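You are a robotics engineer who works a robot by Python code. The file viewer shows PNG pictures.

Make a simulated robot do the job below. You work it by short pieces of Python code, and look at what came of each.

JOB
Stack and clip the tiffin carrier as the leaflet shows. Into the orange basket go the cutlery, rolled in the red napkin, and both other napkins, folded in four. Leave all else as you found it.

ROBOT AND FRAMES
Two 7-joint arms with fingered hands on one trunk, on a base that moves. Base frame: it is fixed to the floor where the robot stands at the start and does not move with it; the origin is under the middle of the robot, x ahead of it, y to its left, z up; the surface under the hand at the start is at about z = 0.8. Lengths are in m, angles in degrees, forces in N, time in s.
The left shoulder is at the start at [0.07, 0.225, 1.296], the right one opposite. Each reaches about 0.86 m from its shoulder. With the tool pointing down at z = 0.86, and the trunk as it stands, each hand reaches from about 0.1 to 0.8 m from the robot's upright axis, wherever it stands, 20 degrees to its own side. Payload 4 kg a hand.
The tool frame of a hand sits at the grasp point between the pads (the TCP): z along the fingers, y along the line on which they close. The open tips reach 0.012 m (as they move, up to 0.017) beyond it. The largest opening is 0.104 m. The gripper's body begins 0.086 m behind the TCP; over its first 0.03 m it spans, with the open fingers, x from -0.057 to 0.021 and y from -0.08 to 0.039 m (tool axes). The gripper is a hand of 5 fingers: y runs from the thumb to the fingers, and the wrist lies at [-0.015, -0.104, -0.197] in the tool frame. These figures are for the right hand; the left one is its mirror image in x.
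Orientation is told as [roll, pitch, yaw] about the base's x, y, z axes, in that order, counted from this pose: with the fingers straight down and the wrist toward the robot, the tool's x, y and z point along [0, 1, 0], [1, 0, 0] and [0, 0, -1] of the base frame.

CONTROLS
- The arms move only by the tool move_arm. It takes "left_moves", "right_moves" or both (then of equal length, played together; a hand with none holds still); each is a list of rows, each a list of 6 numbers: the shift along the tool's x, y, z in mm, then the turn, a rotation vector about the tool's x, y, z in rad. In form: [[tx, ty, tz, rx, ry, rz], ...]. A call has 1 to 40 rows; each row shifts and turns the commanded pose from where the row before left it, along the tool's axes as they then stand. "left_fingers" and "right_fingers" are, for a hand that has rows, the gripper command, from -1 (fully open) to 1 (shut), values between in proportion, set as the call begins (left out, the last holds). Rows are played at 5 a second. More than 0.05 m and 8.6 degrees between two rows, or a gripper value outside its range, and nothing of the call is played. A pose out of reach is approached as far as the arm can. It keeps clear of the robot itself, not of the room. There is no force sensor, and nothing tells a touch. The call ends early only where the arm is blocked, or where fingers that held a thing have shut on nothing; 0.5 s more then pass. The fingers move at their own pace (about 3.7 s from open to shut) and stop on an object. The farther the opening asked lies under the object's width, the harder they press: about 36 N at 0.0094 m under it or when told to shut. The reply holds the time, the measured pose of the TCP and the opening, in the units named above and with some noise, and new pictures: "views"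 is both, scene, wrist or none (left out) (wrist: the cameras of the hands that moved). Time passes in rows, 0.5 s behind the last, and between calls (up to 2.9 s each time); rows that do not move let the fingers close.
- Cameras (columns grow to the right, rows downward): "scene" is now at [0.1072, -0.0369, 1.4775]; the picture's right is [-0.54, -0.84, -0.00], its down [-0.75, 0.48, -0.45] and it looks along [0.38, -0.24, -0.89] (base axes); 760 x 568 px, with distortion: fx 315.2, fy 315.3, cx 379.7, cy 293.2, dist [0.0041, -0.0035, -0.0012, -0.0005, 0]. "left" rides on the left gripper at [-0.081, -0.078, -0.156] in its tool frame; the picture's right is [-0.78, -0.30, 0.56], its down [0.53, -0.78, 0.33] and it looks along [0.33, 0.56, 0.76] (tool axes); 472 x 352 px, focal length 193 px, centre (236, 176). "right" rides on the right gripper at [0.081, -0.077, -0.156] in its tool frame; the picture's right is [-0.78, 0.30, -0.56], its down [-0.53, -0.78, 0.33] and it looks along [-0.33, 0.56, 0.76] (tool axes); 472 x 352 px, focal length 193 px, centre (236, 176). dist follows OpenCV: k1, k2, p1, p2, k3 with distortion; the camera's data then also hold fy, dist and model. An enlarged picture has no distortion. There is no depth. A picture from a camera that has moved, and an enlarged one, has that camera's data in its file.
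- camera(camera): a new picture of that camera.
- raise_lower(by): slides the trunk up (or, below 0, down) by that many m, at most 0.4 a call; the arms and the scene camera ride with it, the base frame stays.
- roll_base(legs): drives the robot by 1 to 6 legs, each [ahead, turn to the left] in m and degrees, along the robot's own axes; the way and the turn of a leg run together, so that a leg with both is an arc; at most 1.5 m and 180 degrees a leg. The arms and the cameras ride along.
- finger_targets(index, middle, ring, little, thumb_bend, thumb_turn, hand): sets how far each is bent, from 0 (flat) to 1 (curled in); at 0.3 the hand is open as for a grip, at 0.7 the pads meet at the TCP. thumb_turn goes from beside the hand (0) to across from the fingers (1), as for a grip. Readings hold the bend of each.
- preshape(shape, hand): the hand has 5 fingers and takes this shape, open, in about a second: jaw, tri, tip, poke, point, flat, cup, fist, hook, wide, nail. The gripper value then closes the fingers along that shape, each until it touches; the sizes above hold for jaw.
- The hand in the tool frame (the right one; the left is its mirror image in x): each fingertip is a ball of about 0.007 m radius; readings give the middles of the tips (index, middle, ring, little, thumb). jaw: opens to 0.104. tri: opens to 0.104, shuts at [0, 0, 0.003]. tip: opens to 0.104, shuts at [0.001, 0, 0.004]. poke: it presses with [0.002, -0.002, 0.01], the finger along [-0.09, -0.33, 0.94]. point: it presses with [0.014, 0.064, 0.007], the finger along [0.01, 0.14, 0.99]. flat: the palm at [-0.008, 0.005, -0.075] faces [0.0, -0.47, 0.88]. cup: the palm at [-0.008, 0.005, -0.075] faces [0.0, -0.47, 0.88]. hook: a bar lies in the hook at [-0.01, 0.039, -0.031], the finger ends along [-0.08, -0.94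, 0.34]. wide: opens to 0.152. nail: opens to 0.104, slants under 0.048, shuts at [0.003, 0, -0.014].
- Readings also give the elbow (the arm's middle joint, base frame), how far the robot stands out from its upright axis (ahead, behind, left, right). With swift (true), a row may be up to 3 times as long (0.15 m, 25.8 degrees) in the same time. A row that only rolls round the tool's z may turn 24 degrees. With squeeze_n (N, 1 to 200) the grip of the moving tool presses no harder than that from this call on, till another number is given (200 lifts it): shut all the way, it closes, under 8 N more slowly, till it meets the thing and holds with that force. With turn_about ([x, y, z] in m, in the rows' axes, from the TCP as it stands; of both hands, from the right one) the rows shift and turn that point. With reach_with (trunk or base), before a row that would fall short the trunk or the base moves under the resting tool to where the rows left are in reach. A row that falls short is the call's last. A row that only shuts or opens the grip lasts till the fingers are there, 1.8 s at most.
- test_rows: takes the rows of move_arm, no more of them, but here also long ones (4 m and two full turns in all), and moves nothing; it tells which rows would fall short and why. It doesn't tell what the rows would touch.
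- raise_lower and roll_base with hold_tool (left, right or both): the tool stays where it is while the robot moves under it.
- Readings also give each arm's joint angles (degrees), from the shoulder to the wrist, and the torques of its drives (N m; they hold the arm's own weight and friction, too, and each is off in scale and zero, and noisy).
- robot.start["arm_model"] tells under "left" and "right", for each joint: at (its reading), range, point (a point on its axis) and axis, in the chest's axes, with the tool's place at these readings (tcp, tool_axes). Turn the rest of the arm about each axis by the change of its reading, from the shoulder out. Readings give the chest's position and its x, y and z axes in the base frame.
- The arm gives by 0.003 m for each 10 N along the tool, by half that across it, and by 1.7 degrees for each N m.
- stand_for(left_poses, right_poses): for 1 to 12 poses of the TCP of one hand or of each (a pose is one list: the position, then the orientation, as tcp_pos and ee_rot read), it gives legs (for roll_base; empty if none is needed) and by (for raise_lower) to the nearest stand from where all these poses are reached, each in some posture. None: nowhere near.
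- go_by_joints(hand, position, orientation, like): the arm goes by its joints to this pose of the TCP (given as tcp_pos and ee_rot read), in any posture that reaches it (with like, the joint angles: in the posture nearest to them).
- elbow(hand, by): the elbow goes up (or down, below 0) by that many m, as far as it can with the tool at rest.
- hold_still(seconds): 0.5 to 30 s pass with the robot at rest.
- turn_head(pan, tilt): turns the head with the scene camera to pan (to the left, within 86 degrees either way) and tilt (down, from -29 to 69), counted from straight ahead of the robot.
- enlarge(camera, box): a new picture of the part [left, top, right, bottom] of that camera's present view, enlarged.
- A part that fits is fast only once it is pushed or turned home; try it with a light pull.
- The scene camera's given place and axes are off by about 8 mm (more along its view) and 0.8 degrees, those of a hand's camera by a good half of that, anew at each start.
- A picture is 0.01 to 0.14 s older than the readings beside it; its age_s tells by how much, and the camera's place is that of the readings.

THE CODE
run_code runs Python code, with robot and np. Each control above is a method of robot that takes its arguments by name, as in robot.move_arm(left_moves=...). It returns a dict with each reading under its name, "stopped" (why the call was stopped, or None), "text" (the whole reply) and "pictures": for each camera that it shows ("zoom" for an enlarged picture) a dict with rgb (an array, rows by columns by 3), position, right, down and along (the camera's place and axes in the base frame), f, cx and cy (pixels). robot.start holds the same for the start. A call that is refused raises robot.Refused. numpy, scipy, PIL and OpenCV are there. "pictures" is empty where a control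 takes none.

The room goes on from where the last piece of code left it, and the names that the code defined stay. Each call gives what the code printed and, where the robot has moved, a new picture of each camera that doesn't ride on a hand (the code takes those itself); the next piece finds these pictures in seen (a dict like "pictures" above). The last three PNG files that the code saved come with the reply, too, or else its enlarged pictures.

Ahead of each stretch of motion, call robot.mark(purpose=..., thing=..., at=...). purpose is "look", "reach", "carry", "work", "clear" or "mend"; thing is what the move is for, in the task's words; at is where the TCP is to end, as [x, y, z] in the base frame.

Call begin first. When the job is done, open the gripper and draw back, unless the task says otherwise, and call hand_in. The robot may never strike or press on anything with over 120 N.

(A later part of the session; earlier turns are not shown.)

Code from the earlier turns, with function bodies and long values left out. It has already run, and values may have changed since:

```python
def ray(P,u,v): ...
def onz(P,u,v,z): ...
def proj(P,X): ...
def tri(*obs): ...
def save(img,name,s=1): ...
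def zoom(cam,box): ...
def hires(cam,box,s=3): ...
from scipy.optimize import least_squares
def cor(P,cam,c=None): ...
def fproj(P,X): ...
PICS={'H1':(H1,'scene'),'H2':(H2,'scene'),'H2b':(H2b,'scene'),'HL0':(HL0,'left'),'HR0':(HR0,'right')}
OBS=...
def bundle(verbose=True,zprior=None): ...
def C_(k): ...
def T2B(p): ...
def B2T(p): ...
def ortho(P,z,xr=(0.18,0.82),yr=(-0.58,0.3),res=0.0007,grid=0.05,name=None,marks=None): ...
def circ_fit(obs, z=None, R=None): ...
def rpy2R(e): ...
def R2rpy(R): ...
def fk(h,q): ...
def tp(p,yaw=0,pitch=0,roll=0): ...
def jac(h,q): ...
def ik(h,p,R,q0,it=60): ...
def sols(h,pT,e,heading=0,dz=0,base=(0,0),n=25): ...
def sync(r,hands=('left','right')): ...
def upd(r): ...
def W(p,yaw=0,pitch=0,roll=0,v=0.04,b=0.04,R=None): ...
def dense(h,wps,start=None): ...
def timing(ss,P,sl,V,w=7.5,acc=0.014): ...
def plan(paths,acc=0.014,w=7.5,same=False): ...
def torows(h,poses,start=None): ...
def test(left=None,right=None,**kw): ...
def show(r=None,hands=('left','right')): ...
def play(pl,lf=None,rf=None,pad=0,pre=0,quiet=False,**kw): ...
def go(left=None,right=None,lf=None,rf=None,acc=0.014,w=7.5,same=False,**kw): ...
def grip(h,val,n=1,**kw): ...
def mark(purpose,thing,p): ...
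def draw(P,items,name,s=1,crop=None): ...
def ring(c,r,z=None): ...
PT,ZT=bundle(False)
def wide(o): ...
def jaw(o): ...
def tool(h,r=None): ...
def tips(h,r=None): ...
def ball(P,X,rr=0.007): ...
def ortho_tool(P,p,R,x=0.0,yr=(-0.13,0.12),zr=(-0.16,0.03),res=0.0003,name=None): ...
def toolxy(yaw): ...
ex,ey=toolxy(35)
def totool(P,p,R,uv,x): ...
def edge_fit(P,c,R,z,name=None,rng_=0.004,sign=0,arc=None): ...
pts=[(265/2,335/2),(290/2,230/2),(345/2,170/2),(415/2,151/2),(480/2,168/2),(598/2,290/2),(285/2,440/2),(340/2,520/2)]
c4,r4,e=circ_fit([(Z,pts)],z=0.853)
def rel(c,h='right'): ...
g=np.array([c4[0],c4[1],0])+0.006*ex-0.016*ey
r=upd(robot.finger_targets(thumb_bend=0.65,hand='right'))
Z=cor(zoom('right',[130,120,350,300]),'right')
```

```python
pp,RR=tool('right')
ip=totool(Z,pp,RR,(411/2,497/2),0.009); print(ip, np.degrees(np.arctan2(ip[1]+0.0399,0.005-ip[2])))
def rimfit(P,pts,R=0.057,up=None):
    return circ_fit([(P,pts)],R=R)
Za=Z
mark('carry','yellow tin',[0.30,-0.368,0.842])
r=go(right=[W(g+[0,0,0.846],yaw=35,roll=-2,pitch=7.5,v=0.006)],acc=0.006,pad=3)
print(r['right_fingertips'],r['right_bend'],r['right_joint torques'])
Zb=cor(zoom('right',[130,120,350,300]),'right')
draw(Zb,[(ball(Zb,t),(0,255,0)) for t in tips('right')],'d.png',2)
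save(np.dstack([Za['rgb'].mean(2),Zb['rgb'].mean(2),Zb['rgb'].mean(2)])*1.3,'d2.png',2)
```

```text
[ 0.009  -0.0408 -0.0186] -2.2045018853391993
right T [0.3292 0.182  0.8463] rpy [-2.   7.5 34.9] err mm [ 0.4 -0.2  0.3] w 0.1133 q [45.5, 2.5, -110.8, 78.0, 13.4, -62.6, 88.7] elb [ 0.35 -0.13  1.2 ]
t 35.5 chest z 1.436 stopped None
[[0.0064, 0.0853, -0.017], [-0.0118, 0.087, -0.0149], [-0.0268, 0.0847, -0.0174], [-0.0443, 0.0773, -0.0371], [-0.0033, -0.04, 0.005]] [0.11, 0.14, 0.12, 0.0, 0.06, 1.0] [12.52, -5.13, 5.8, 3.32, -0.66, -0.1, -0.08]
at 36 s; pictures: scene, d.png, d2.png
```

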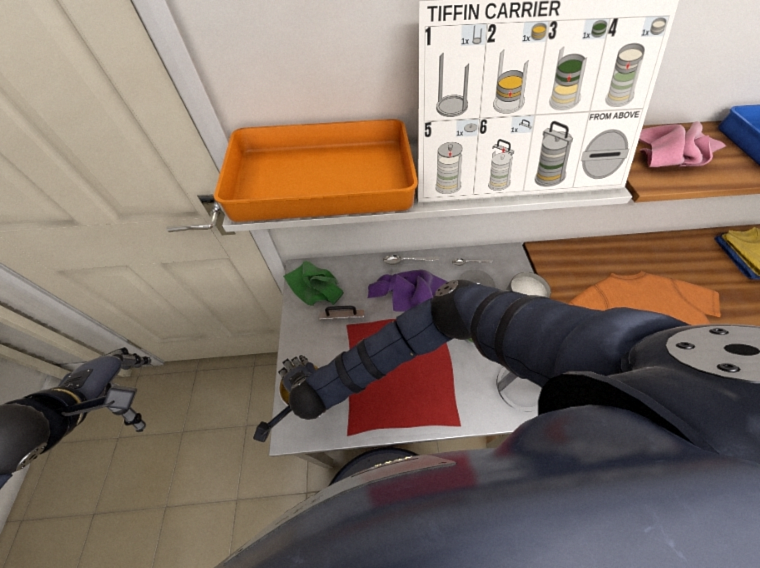

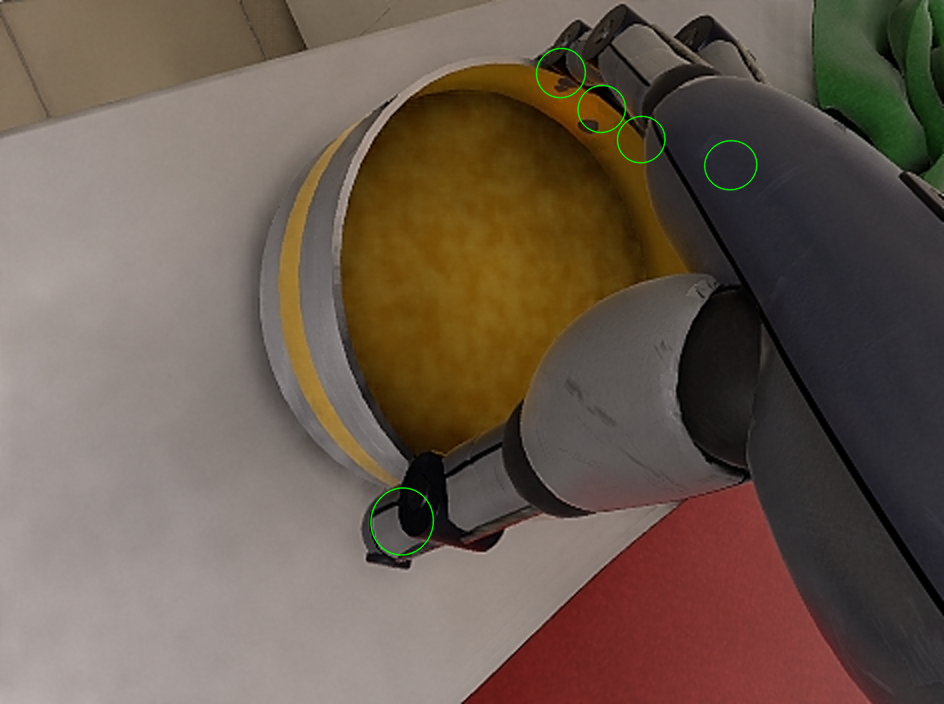

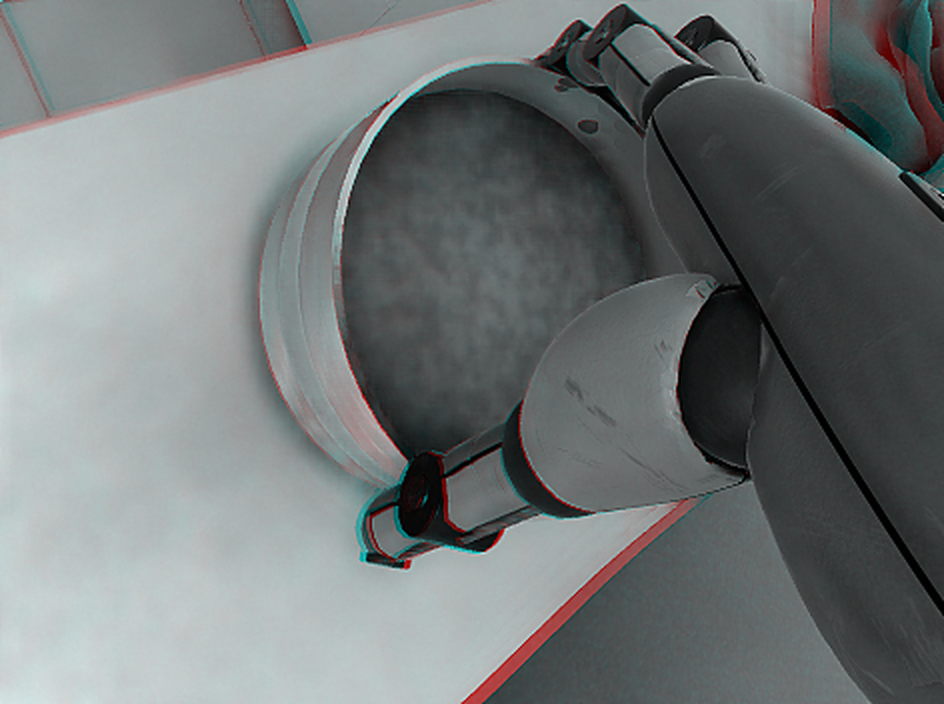

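```python
def onplane(P,uv,c,n):
    o,d=ray(P,*uv); return o+d*((c-o)@n)/(d@n)
def fit3d(P,pts,c0T,R,fixn=None):
    """pts: list of (u,v,radius,dz). returns centre (base), normal"""
    def un(x):
        n=np.array([x[3],x[4],1.0]); return x[:3],n/np.linalg.norm(n)
    def res(x):
        c_,n=un(x); out=[]
        for u,v,rr,dz in pts:
            cc=c_+n*dz; X=onplane(P,(u,v),cc,n); X2=cc+(X-cc)/np.linalg.norm(X-cc)*rr
            e=fproj(P,X2)-np.array([u,v]); out.append(np.linalg.norm(e)*np.sign(np.linalg.norm(X-cc)-rr))
        if fixn is not None: out+=list((x[3:5]-fixn)*300)
        return out
    s=least_squares(res,np.r_[T2B(c0T),0,0],loss='soft_l1',x_scale=0.01)
    c_,n=un(s.x); return c_,n,np.abs(s.fun).mean()
def ring3(c_,n,r,dz=0):
    a=np.cross(n,[1,0,0]);a/=np.linalg.norm(a);b=np.cross(n,a)
    return [c_+n*dz+r*(a*np.cos(t)+b*np.sin(t)) for t in np.linspace(0,2*np.pi,90)]
Zc=cor(zoom('right',[170,125,300,250]),'right'); save(Zc['rgb'],'z.png',2.5)
pp,RR=tool('right')
path=[W(g+[0,0,0.92],yaw=35,roll=-2,pitch=7.5,v=0.03,b=0.05),W([0.33,-0.16,1.05],yaw=8,roll=-2,pitch=7.5,v=0.035,b=0.12),W([0.292,-0.365,1.05],yaw=-1.5,roll=-2,pitch=7.5,v=0.03)]
test(right=path+[W([0.292,-0.365,0.842],yaw=-1.5,roll=-2,pitch=7.5,v=0.03)],acc=0.01);
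```

```text
29 rows: right hand would fall short: row 14, 15, 16, 17, 18, 19 (row 14: joint 4 at its end (1 is at the shoulder); short by 0.032 m and 2.0 degrees; another posture of the arm reaches the last pose; with reach_with the robot looks for a place from which the rows are in reach)
right fingertips at the last pose, as now bent (base frame): [[0.271, -0.448, 0.848], [0.267, -0.465, 0.847], [0.261, -0.48, 0.85], [0.25, -0.495, 0.871], [0.145, -0.422, 0.843]]
at 36 s; pictures: scene, z.png
```

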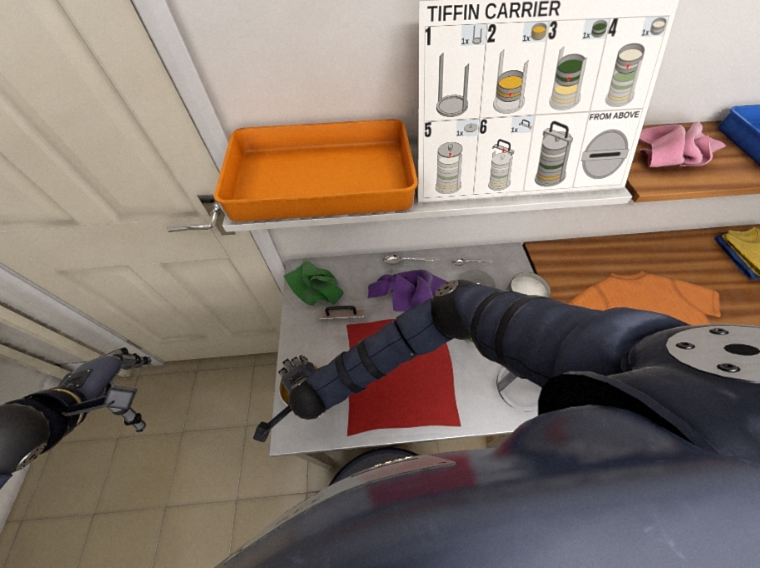

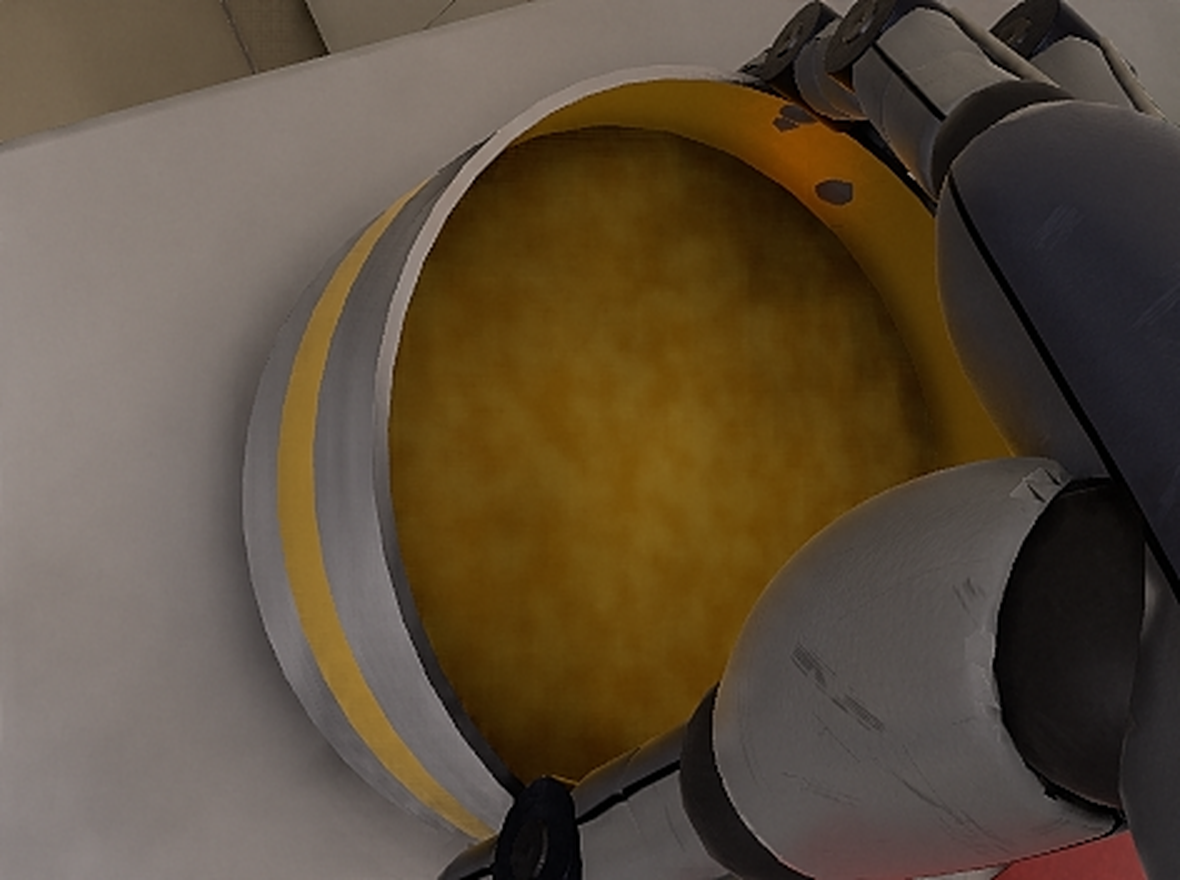

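```python
k=2.5
pts=[(u/k,v/k,0.0542,0) for u,v in [(388,450),(410,300),(480,175),(570,103),(675,79),(905,185),(402,560),(440,665),(500,760)]]+[(u/k,v/k,0.057,0) for u,v in [(374,430),(398,290),(470,160),(560,92),(665,64),(390,570),(430,675),(495,780)]]+[(u/k,v/k,0.057,-0.053) for u,v in [(243,490),(262,620),(330,745),(410,820),(275,340)]]
ct,nt,e=fit3d(Zc,pts,[0.352,0.19,0.861],0.057)
print(B2T(ct),B2T(nt),e)
TIN=(RR.T@(ct-pp),RR.T@nt); print('in hand',TIN)
draw(Zc,[(ring3(ct,nt,0.057),(0,255,255)),(ring3(ct,nt,0.0542),(0,255,255)),(ring3(ct,nt,0.057,-0.053),(255,0,255))],'d.png',2.5)
path=[W(g+[0,0,0.91],yaw=35,roll=-2,pitch=7.5,v=0.03,b=0.04),W([0.42,-0.12,0.99],yaw=12,roll=-2,pitch=7.5,v=0.035,b=0.12),W([0.40,-0.33,1.045],yaw=0,roll=-2,pitch=7.5,v=0.035,b=0.08),W([0.292,-0.365,1.042],yaw=-1.5,roll=-2,pitch=7.5,v=0.03)]
test(right=path+[W([0.292,-0.365,0.842],yaw=-1.5,roll=-2,pitch=7.5,v=0.03)],acc=0.01);
for p_,R_ in plan({'right':path},acc=0.01)['right'][8:]: 
    c_=B2T(p_+R_@TIN[0]); print(c_, 'bottom',round(c_[2]-0.053,3),'dist L upright',round(np.hypot(c_[0]-0.315,c_[1]+0.311)-0.057,3))
```

```text
[0.3528 0.1904 0.8627] [-0.0444  0.0109  0.999 ] 1.3197600856526996
in hand (array([-0.0073,  0.0218, -0.0192]), array([-0.0001, -0.1603, -0.9871]))
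30 rows: every row is in reach
right fingertips at the last pose, as now bent (base frame): [[0.271, -0.448, 0.848], [0.267, -0.465, 0.847], [0.261, -0.48, 0.851], [0.25, -0.495, 0.871], [0.145, -0.422, 0.843]]
[0.4078 0.0056 0.9738] bottom 0.921 dist L upright 0.273
[ 0.4172 -0.0277  0.9824] bottom 0.929 dist L upright 0.244
[ 0.425  -0.0613  0.991 ] bottom 0.938 dist L upright 0.216
[ 0.431  -0.0954  0.9997] bottom 0.947 dist L upright 0.188
[ 0.435  -0.1296  1.0084] bottom 0.955 dist L upright 0.16
[ 0.437  -0.1639  1.0172] bottom 0.964 dist L upright 0.134
[ 0.4367 -0.1981  1.026 ] bottom 0.973 dist L upright 0.109
[ 0.4344 -0.2323  1.0347] bottom 0.982 dist L upright 0.086
[ 0.4309 -0.2665  1.0434] bottom 0.99 dist L upright 0.067
[ 0.4229 -0.3     1.0514] bottom 0.998 dist L upright 0.051
[ 0.4077 -0.3283  1.0572] bottom 1.004 dist L upright 0.037
[ 0.3854 -0.3476  1.0598] bottom 1.007 dist L upright 0.022
[ 0.3578 -0.3584  1.0595] bottom 1.007 dist L upright 0.007
[ 0.3345 -0.3661  1.0589] bottom 1.006 dist L upright 0.001
[ 0.3206 -0.3707  1.0585] bottom 1.006 dist L upright 0.003
[ 0.3159 -0.3722  1.0584] bottom 1.005 dist L upright 0.004
at 36 s; pictures: scene, d.png
```

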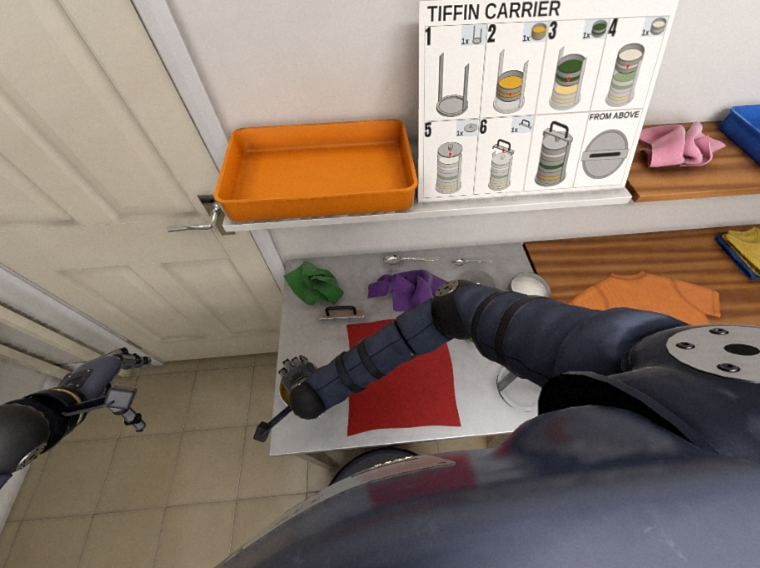

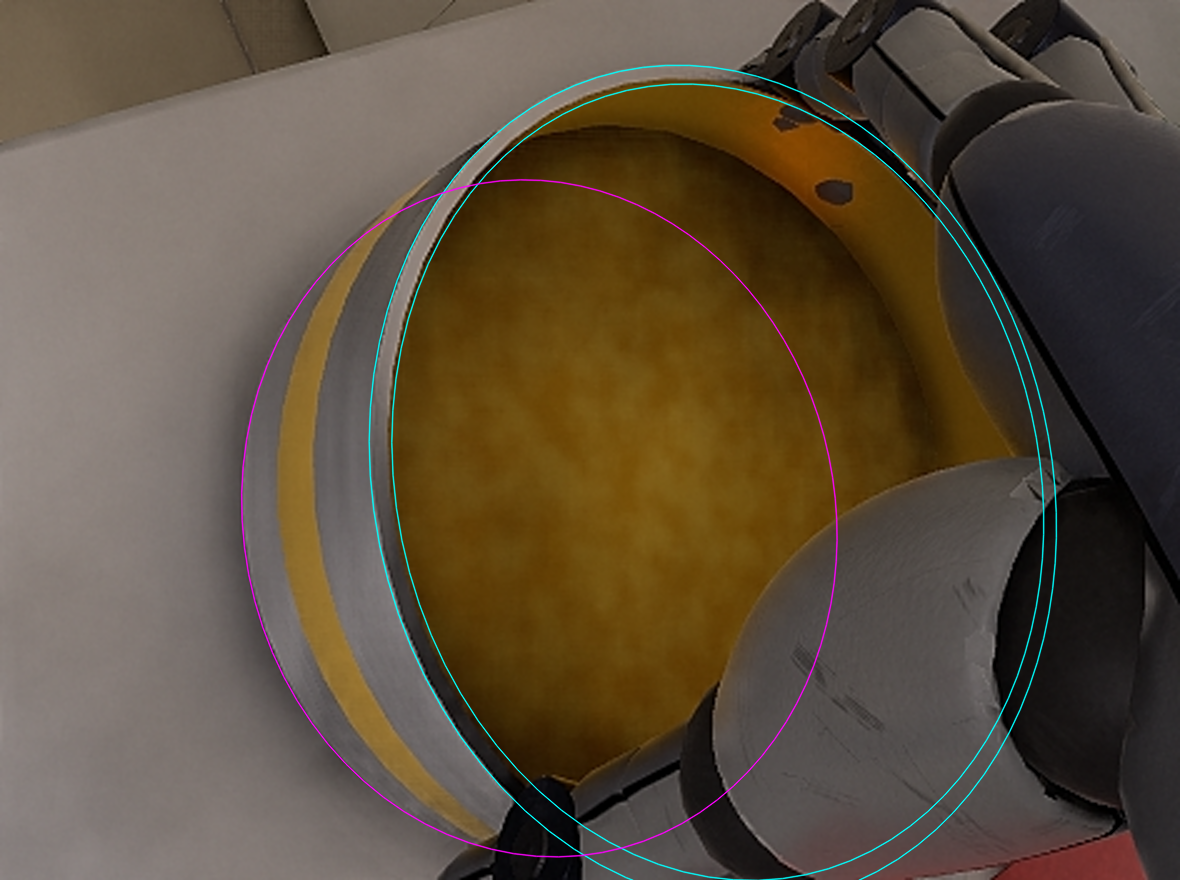

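```python
r=go(right=path,acc=0.008)
print(r['right_fingertips'],r['right_bend'])
HR6=hires('right',[20,110,330,352],3); PICS['HR6']=(HR6,'right'); save(HR6['rgb'],'hr6.png',1.4)
```

```text
right T [ 0.2921 -0.365   1.0422] rpy [-2.   7.6 -1.6] err mm [0.1 0.  0.2] w 0.113 q [60.6, 116.7, -125.9, 138.0, -4.9, -35.3, 92.7] elb [ 0.09 -0.52  1.49]
t 40.8 chest z 1.437 stopped None
[[0.0064, 0.0853, -0.017], [-0.0118, 0.087, -0.0149], [-0.0268, 0.0847, -0.0174], [-0.0443, 0.0773, -0.0371], [-0.0033, -0.04, 0.005]] [0.11, 0.14, 0.11, 0.0, 0.06, 1.0]
at 41 s; pictures: scene, hr6.png
```

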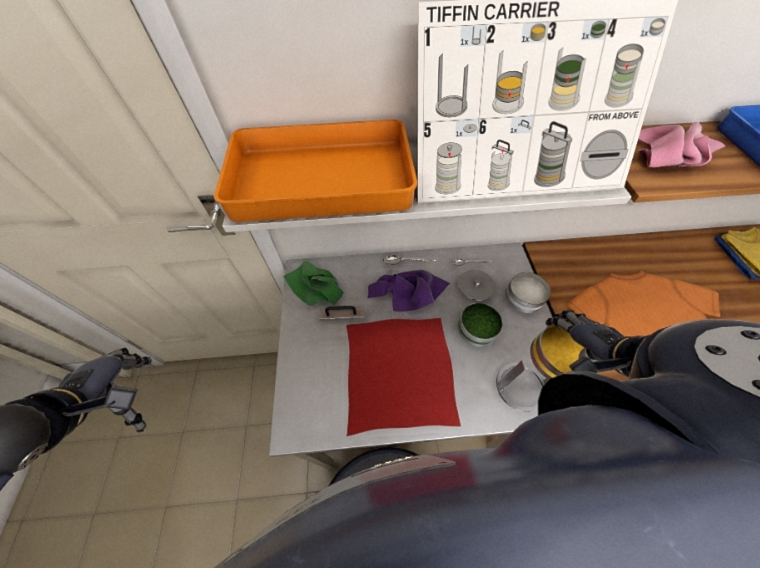

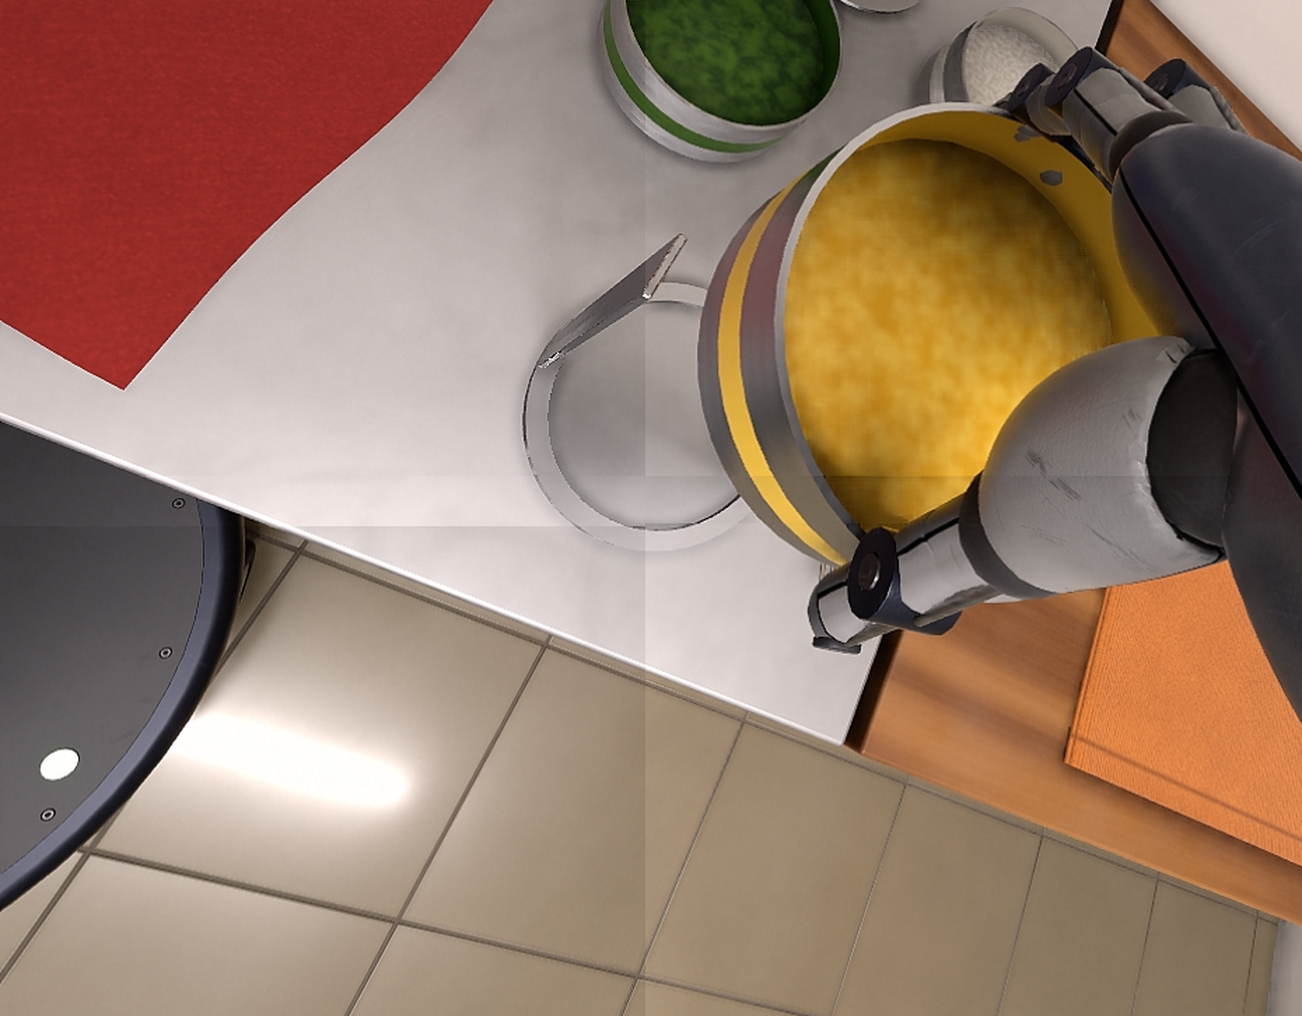

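```python
H4=hires('scene',[260,235,620,470],4); PICS['H4']=(H4,'scene')
Zf=zoom('right',[135,155,245,250]); PICS['Zf']=(Zf,'right'); save(Zf['rgb'],'a.png',2.5)
Zs=zoom('scene',[485,310,605,420]); PICS['Zs']=(Zs,'scene'); save(Zs['rgb'],'b.png',1.5)
save(H4['rgb'],'c.png')
```

```text
at 41 s; pictures: a.png, b.png, c.png
```

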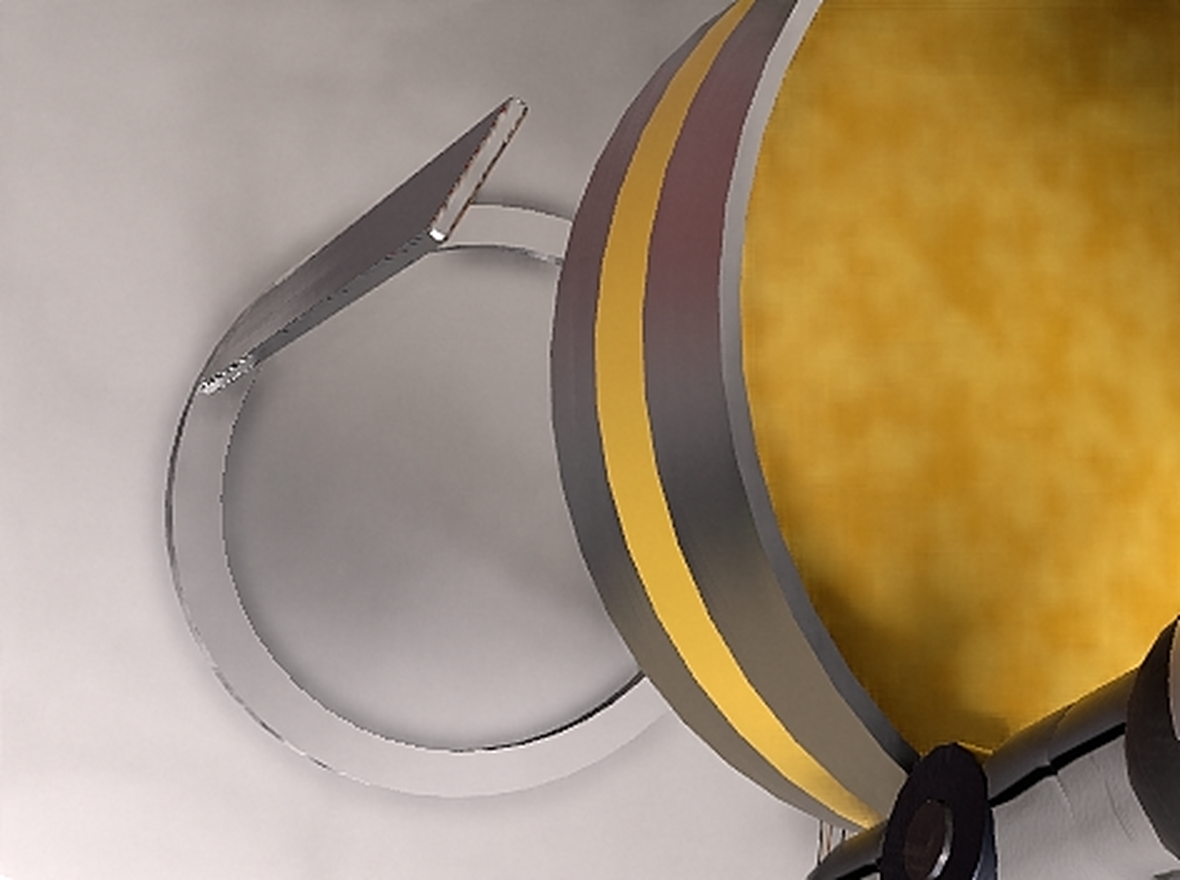

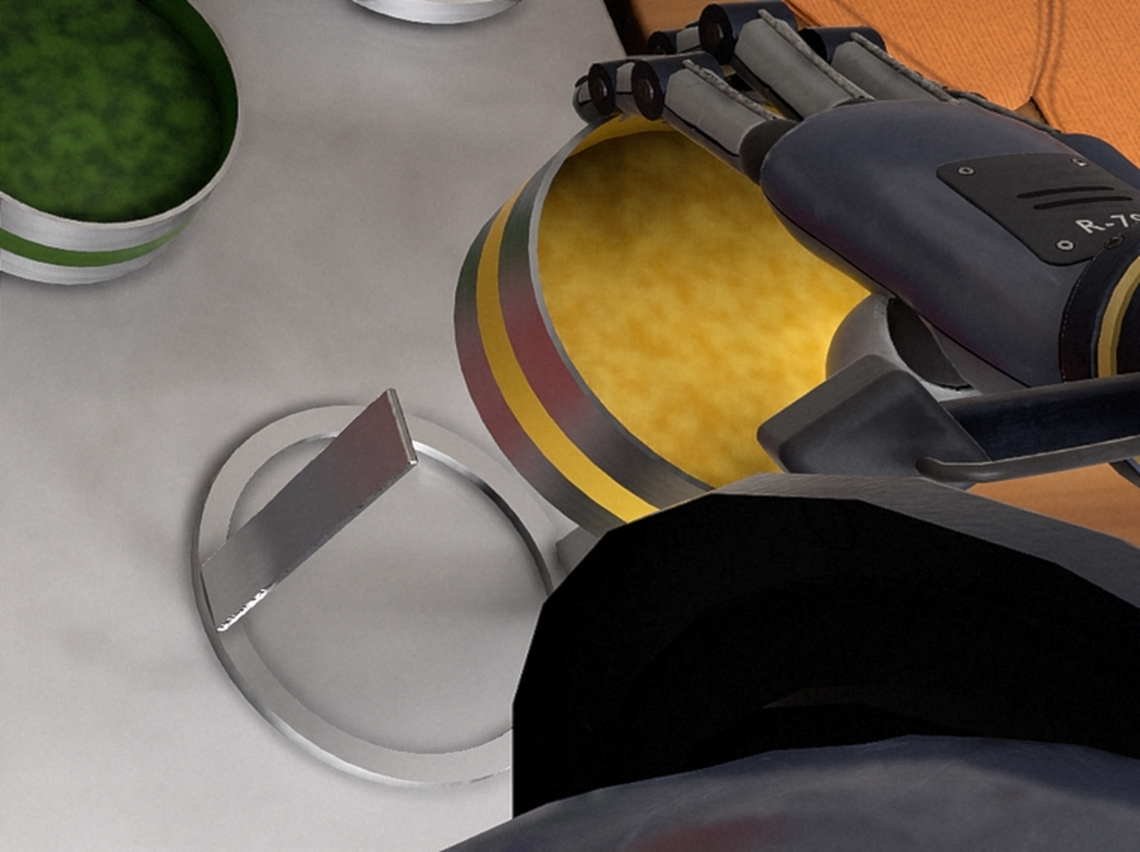

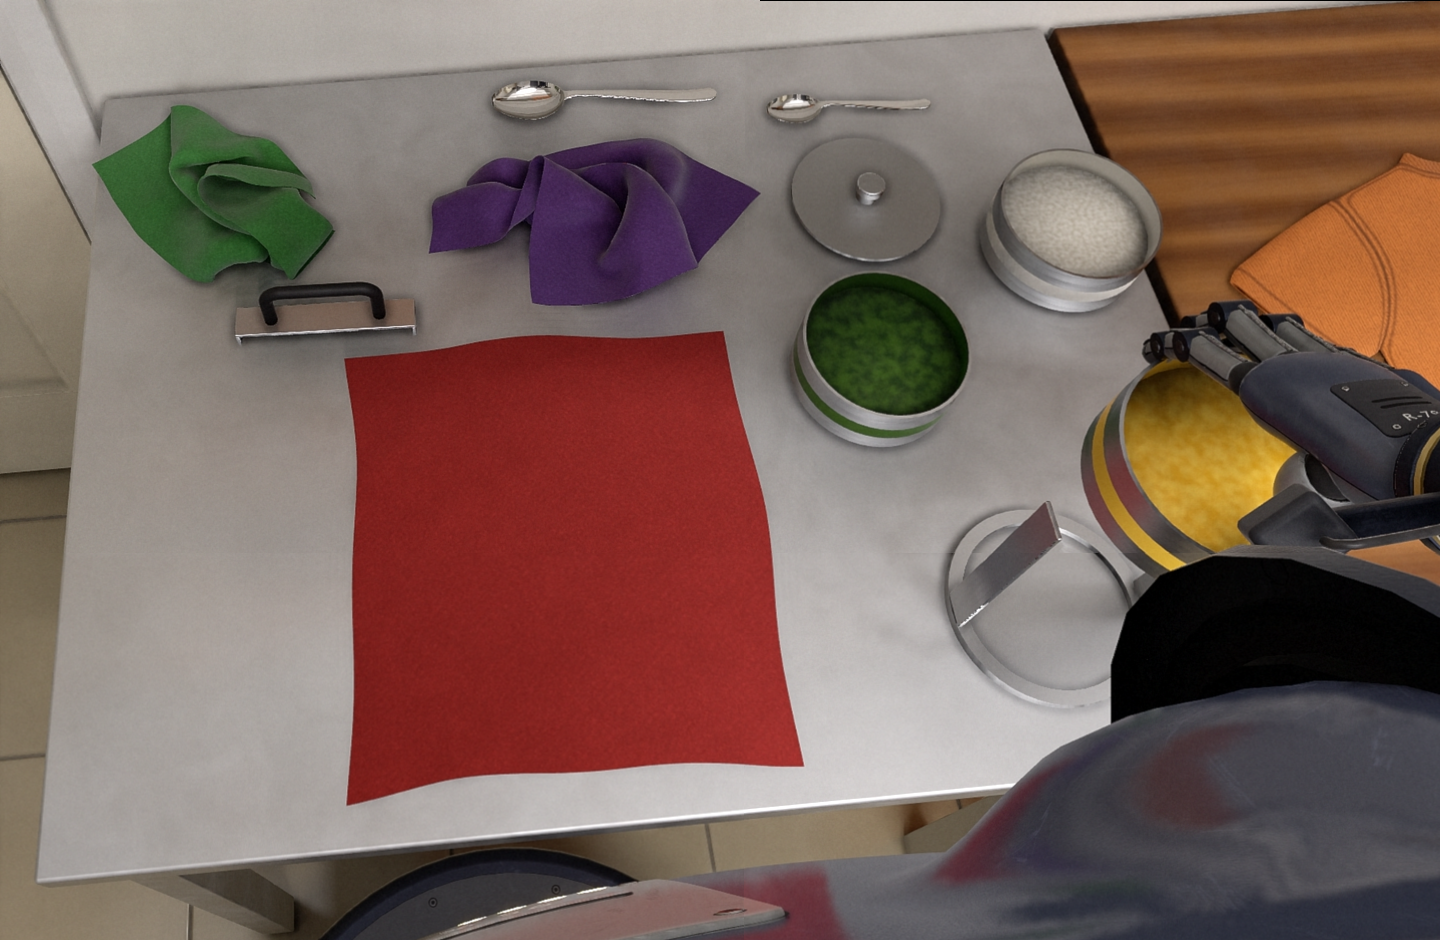

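```python
OBS['upL_top_far'].update(Zf=(518/2.5,101/2.5),Zs=(392/1.5,390/1.5))
OBS['upL_top_near'].update(Zf=(437/2.5,236/2.5),Zs=(413/1.5,462/1.5))
OBS['upL_base_near']={'Zf':(203/2.5,390/2.5),'Zs':(221/1.5,630/1.5),'H2':(963,822)}
OBS['red_nr'].update(HR6=(124/1.4,390/1.4),H4=(804,766))
for n,uv in dict(red_nl=(347,805),red_fl=(345,359),red_fr=(724,331),pur_r=(761,193),pur_l=(429,253),pur_n=(532,303),grn_l=(93,164),grn_r=(334,230),knob=(871,183),sp_end=(717,94)).items(): OBS[n]['H4']=uv
PT,ZT=bundle(False)
for n in PT:
    if n.startswith('up'): print(n,B2T(PT[n]))
k=2.5
inner=[(C_('Zf'),[(u/k,v/k) for u,v in [(222,500),(240,410),(250,615),(330,710),(455,750),(570,728),(635,678),(480,245),(555,257)]]),(C_('HR0'),[(265,781),(340,805),(370,880),(340,965),(41,985),(80,895),(170,805)]),(C_('Zs'),[(u/1.5,v/1.5) for u,v in [(232,520),(270,460),(325,434),(480,482),(540,555),(290,690),(360,740),(430,753),(500,740)]])]
outer=[(C_('Zf'),[(u/k,v/k) for u,v in [(172,510),(190,610),(260,720),(450,797),(600,755),(490,203),(565,218)]]),(C_('HR0'),[(270,760),(360,793),(391,870),(375,945),(170,785)]),(C_('Zs'),[(u/1.5,v/1.5) for u,v in [(200,530),(235,455),(330,405),(290,722),(430,779)]])]
print('inner',circ_fit(inner,z=None),'\nouter',circ_fit(outer))
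```

```text
{'scene': array([-0.0038,  0.0007, -0.0144,  0.0038, -0.0083,  0.0086]), 'left': array([-0.0036, -0.0016,  0.0004,  0.0021, -0.0045, -0.0022]), 'right': array([ 0.    , -0.0003,  0.002 , -0.0046, -0.0023, -0.0054])} zt 0.7990574784660427 +- 0.0014191820258528131
upR_base_far [ 0.3254 -0.4305  0.8048]
upL_top_far [ 0.3268 -0.307   0.9819]
upR_top_far [ 0.3244 -0.4301  0.9794]
upL_top_near [ 0.3063 -0.3067  0.9818]
upR_top_near [ 0.3027 -0.4257  0.9853]
upL_base_near [ 0.3055 -0.306   0.815 ]
inner (array([ 0.316 , -0.3688,  0.8074]), np.float64(0.05414266059894086), np.float64(0.0021849891851337053)) 
outer (array([ 0.3158, -0.3682,  0.8109]), np.float64(0.06320138924684186), np.float64(0.0008953635177739727))
at 41 s; pictures: none, as the robot has not moved
```

```python
FC=np.array([0.3159,-0.3684])
def cylfit(groups,c0T,H=None,R=None,nprior=0.01,n0=(0,0)):
    # groups: (P,scale,kind,pts); kind: 'ro' rim outer,'ri' rim inner,'bo' bottom outer
    def un(x):
        n=np.array([x[3],x[4],1.0]); return x[:3],n/np.linalg.norm(n),(R or x[5]),(H or x[6]),x[7]
    def res(x):
        c_,n,R_,H_,t=un(x); out=[]
        for P,k,kind,pts in groups:
            rr=R_-t if kind=='ri' else R_; cc=c_-n*(H_ if kind=='bo' else 0)
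            for u,v in pts:
                X=onplane(P,(u/k,v/k),cc,n); out.append((np.linalg.norm(X-cc)-rr)/0.0004)
        out+=list((x[3:5]-n0)/nprior)+[(x[5]-0.057)/0.002,(x[6]-0.053)/0.005,(x[7]-0.002)/0.001]
        return np.array(out)
    s=least_squares(res,np.r_[T2B(c0T),0,0,0.057,0.053,0.002],loss='soft_l1',x_scale=0.01)
    c_,n,R_,H_,t=un(s.x); print('rim centre',B2T(c_),'n',B2T(n),'R %.4f H %.4f t %.4f'%(R_,H_,t),'res mm %.2f'%(np.abs(s.fun).mean()*0.4))
    return c_,n,R_,H_
G=[(C_('Zf'),2.5,'ro',[(720,300),(738,150),(795,5),(735,450),(785,600),(850,710),(900,770)]),(C_('Zf'),2.5,'ri',[(742,300),(760,150),(820,5),(757,450),(805,590),(870,700),(915,750)]),(C_('Zf'),2.5,'bo',[(551,370),(570,220),(630,95),(570,545),(640,680),(740,778),(810,815)]),
(C_('HR6'),1.4,'ro',[(950,102),(880,120),(820,178)]),(C_('HR6'),1.4,'ri',[(955,110),(890,125),(1090,175)]),
(C_('Zs'),1.5,'ro',[(528,240),(545,170),(545,330),(600,410),(680,475)]),(C_('Zs'),1.5,'bo',[(454,315),(470,245),(475,405),(530,480),(590,530)])]
ct,nt,RTIN,HTIN=cylfit(G,[0.316,-0.372,1.058],nprior=0.02)
pp,RR=tool('right'); TIN=(RR.T@(ct-pp),RR.T@nt); print(TIN,'bottom',B2T(ct-nt*HTIN))
draw(C_('Zs'),[(ring3(ct,nt,RTIN),(0,255,255)),(ring3(ct,nt,RTIN,-HTIN),(255,0,255)),(ring([*FC,0.810],0.054),(0,255,0)),(ring([*FC,0.810],0.0633),(0,255,0))],'a.png',1.5)
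draw(C_('HR6'),[(ring3(ct,nt,RTIN),(0,255,255)),(ring3(ct,nt,RTIN,-HTIN),(255,0,255)),(ring([*FC,0.810],0.054),(0,255,0)),(ring([*FC,0.810],0.0633),(0,255,0))],'b.png',2,(340,50,900,480))
```

```text
rim centre [ 0.3173 -0.3706  1.0574] n [-0.0089 -0.0128  0.9999] R 0.0572 H 0.0456 t 0.0020 res mm 0.18
(array([-0.0056,  0.0232, -0.0183]), array([-0.0475, -0.1407, -0.9889])) bottom [ 0.3177 -0.37    1.0118]
at 41 s; pictures: a.png, b.png
```

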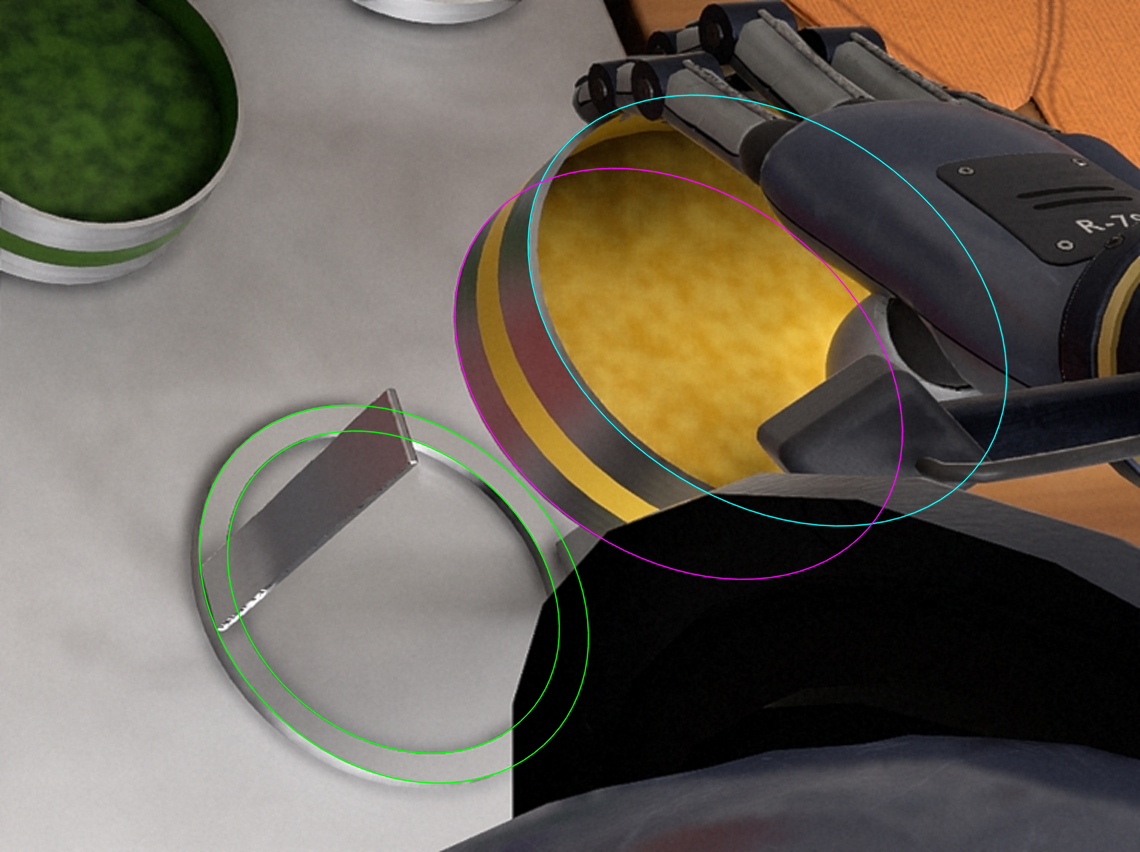

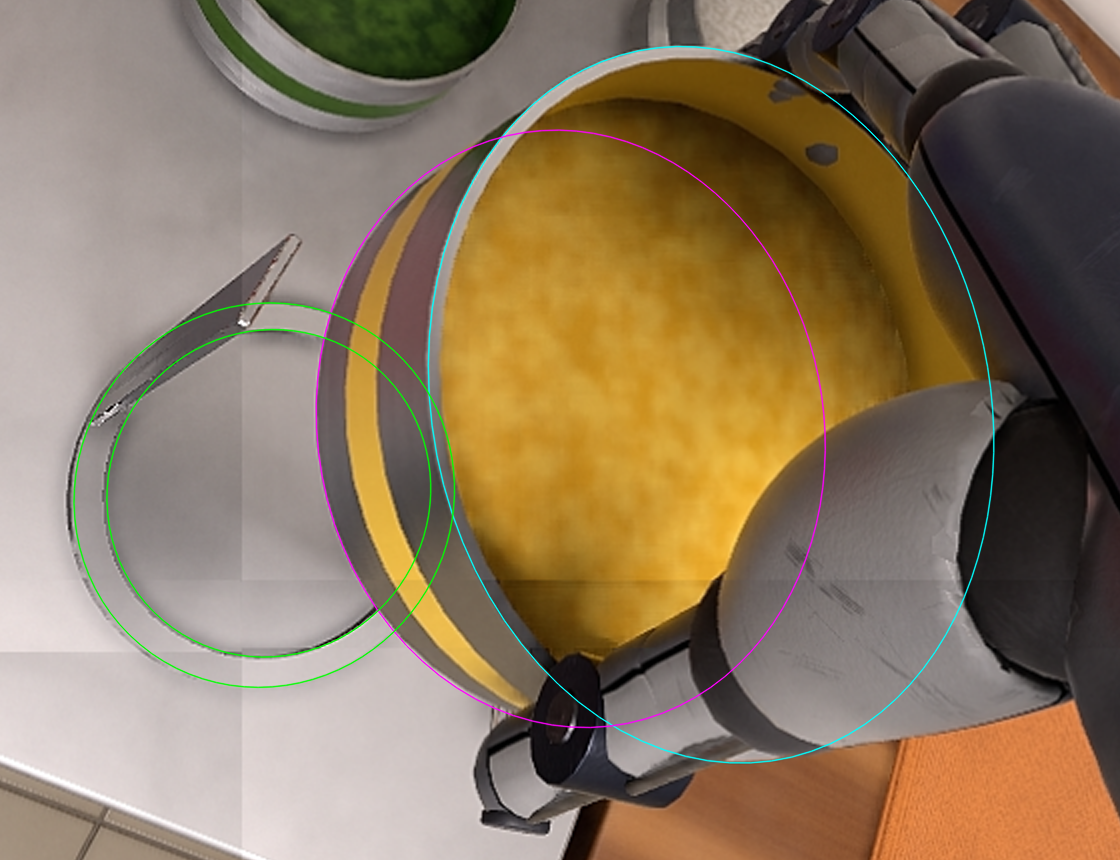

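```python
gx=np.array([0.292-0.0016,-0.365+0.0019,0])
kw=dict(yaw=-1.5,roll=-2.3,pitch=7.7)
r=go(right=[W(gx+[0,0,1.025],v=0.012,b=0.005,**kw),W(gx+[0,0,1.0],v=0.014,b=0,**kw),W(gx+[0,0,0.857],v=0.025,**kw)],acc=0.008)
pp,RR=tool('right'); ct=pp+RR@TIN[0]; nt=RR@TIN[1]; print(B2T(ct),B2T(nt),B2T(ct-nt*HTIN))
Zf2=zoom('right',[140,130,320,300]); 
draw(cor(Zf2,'right'),[(ring3(ct,nt,RTIN),(0,255,255)),(ring3(ct,nt,RTIN,-HTIN),(255,0,255)),(ring([*FC,0.810],0.0633),(0,255,0))],'a.png',2.5)
Zs2=zoom('scene',[485,335,585,420])
draw(cor(Zs2,'scene'),[(ring3(ct,nt,RTIN),(0,255,255)),(ring3(ct,nt,RTIN,-HTIN),(255,0,255)),(ring([*FC,0.810],0.0633),(0,255,0))],'b.png',1.5)
```

```text
right T [ 0.2906 -0.3635  0.8573] rpy [-2.4  7.8 -1.7] err mm [ 0.2 -0.4  0.3] w 0.113 q [33.0, 76.1, -121.3, 106.8, -32.2, -47.7, 138.8] elb [ 0.25 -0.49  1.35]
t 43.5 chest z 1.4353 stopped None
[ 0.3159 -0.3691  0.8725] [-0.0052 -0.0059  1.    ] [ 0.3162 -0.3688  0.8268]
at 44 s; pictures: scene, a.png, b.png
```

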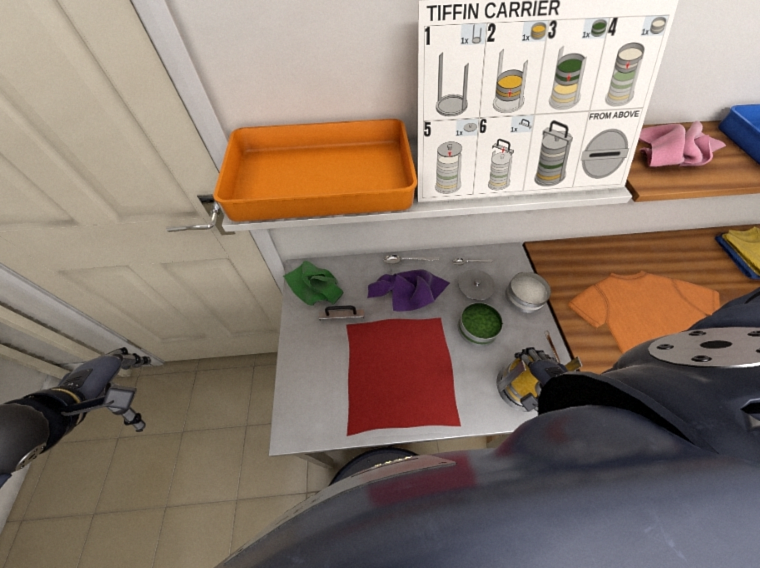

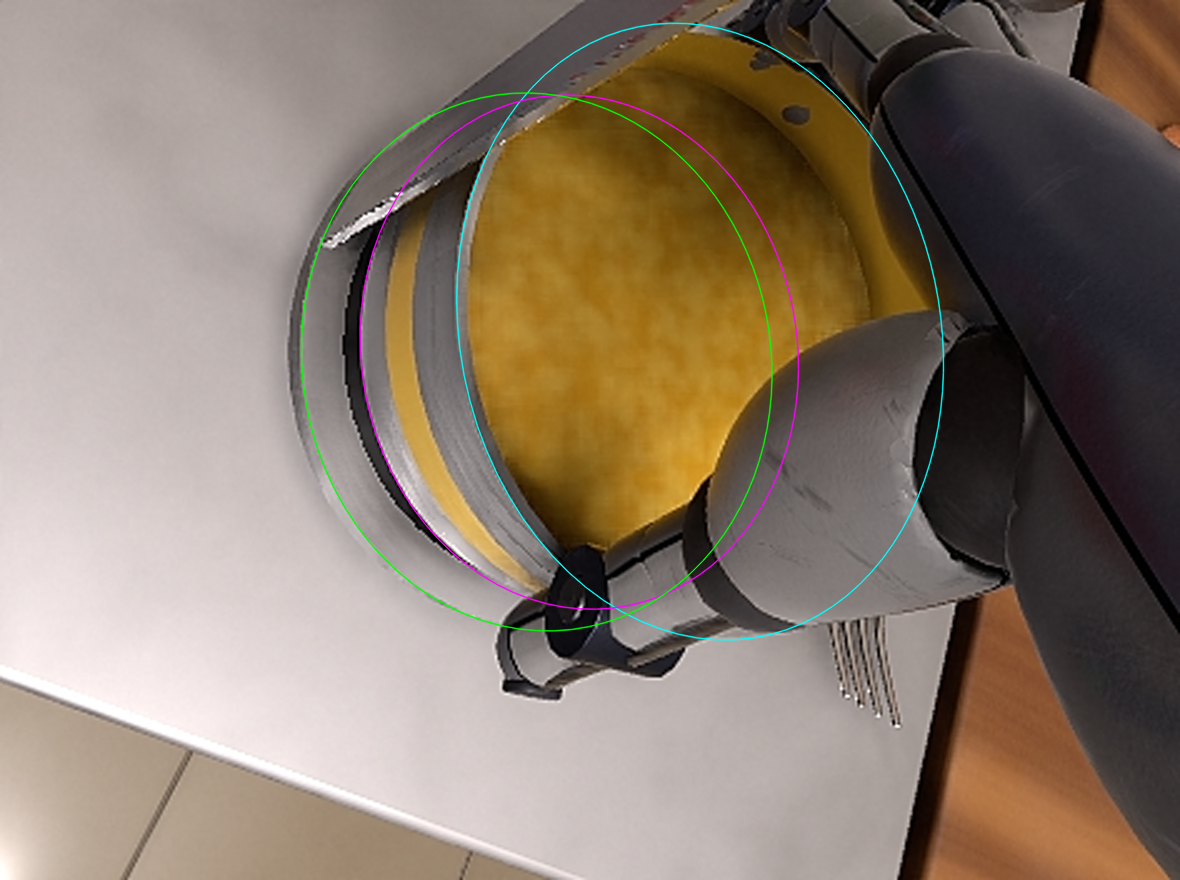

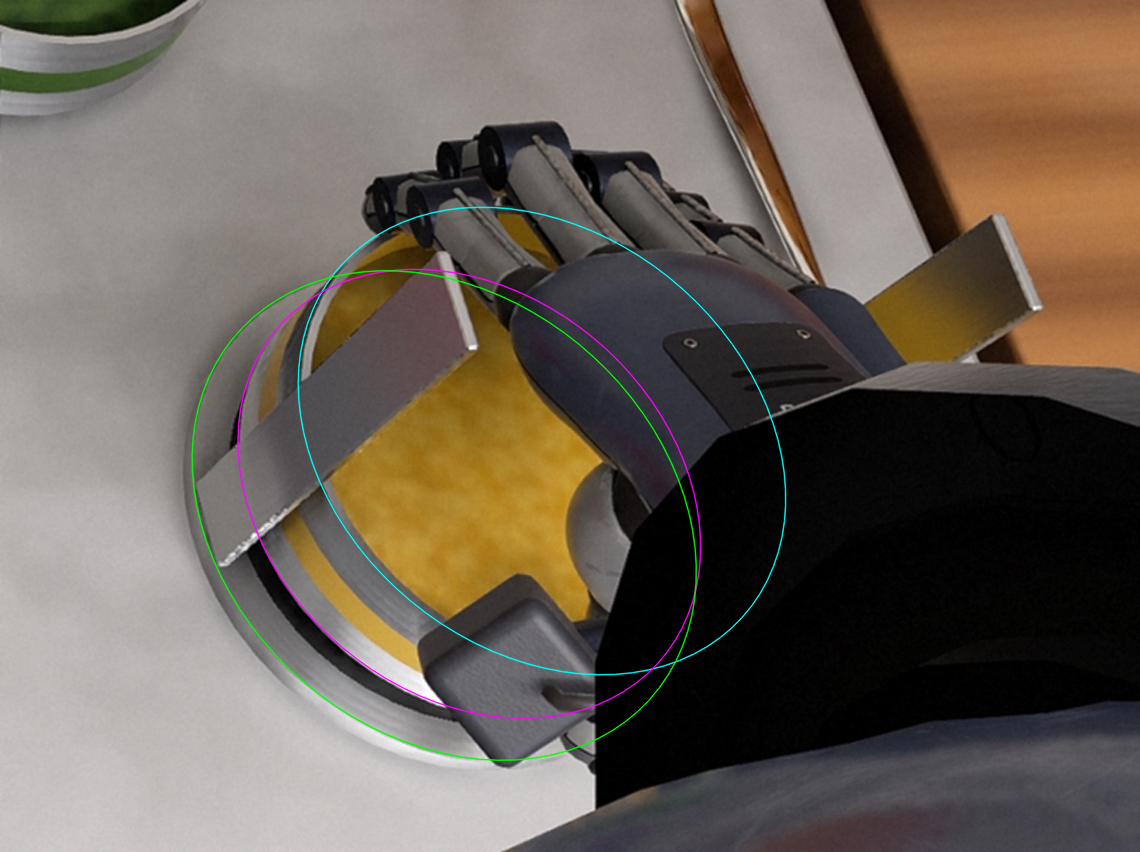

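```python
r=go(right=[W(gx+[0,0,0.839],v=0.007,**kw)],acc=0.006)
print(r['right_joint torques'],r['right_fingertips'])
pp,RR=tool('right'); ct=pp+RR@TIN[0]; nt=RR@TIN[1]; print(B2T(ct),B2T(nt),B2T(ct-nt*HTIN))
Zf2=zoom('right',[140,130,320,300]); 
draw(cor(Zf2,'right'),[(ring3(ct,nt,RTIN),(0,255,255))],'a.png',2.5)
Zs2=zoom('scene',[485,335,585,420]); save(Zs2['rgb'],'b.png',1.5)
```

```text
right T [ 0.2908 -0.363   0.8425] rpy [-2.5  8.  -1.7] err mm [0.4 0.1 3.5] w 0.1133 q [31.7, 73.6, -120.8, 103.6, -32.3, -47.4, 140.4] elb [ 0.26 -0.49  1.34]
t 44.7 chest z 1.4355 stopped None
[3.18, 8.65, 1.01, 0.35, 0.05, -0.3, -0.25] [[0.0064, 0.0853, -0.017], [-0.0118, 0.087, -0.0149], [-0.0268, 0.0847, -0.0174], [-0.0443, 0.0773, -0.0371], [-0.0048, -0.0403, 0.0052]]
[ 0.3162 -0.3686  0.8576] [-0.0016 -0.0043  1.    ] [ 0.3162 -0.3684  0.8119]
at 45 s; pictures: scene, a.png, b.png
```

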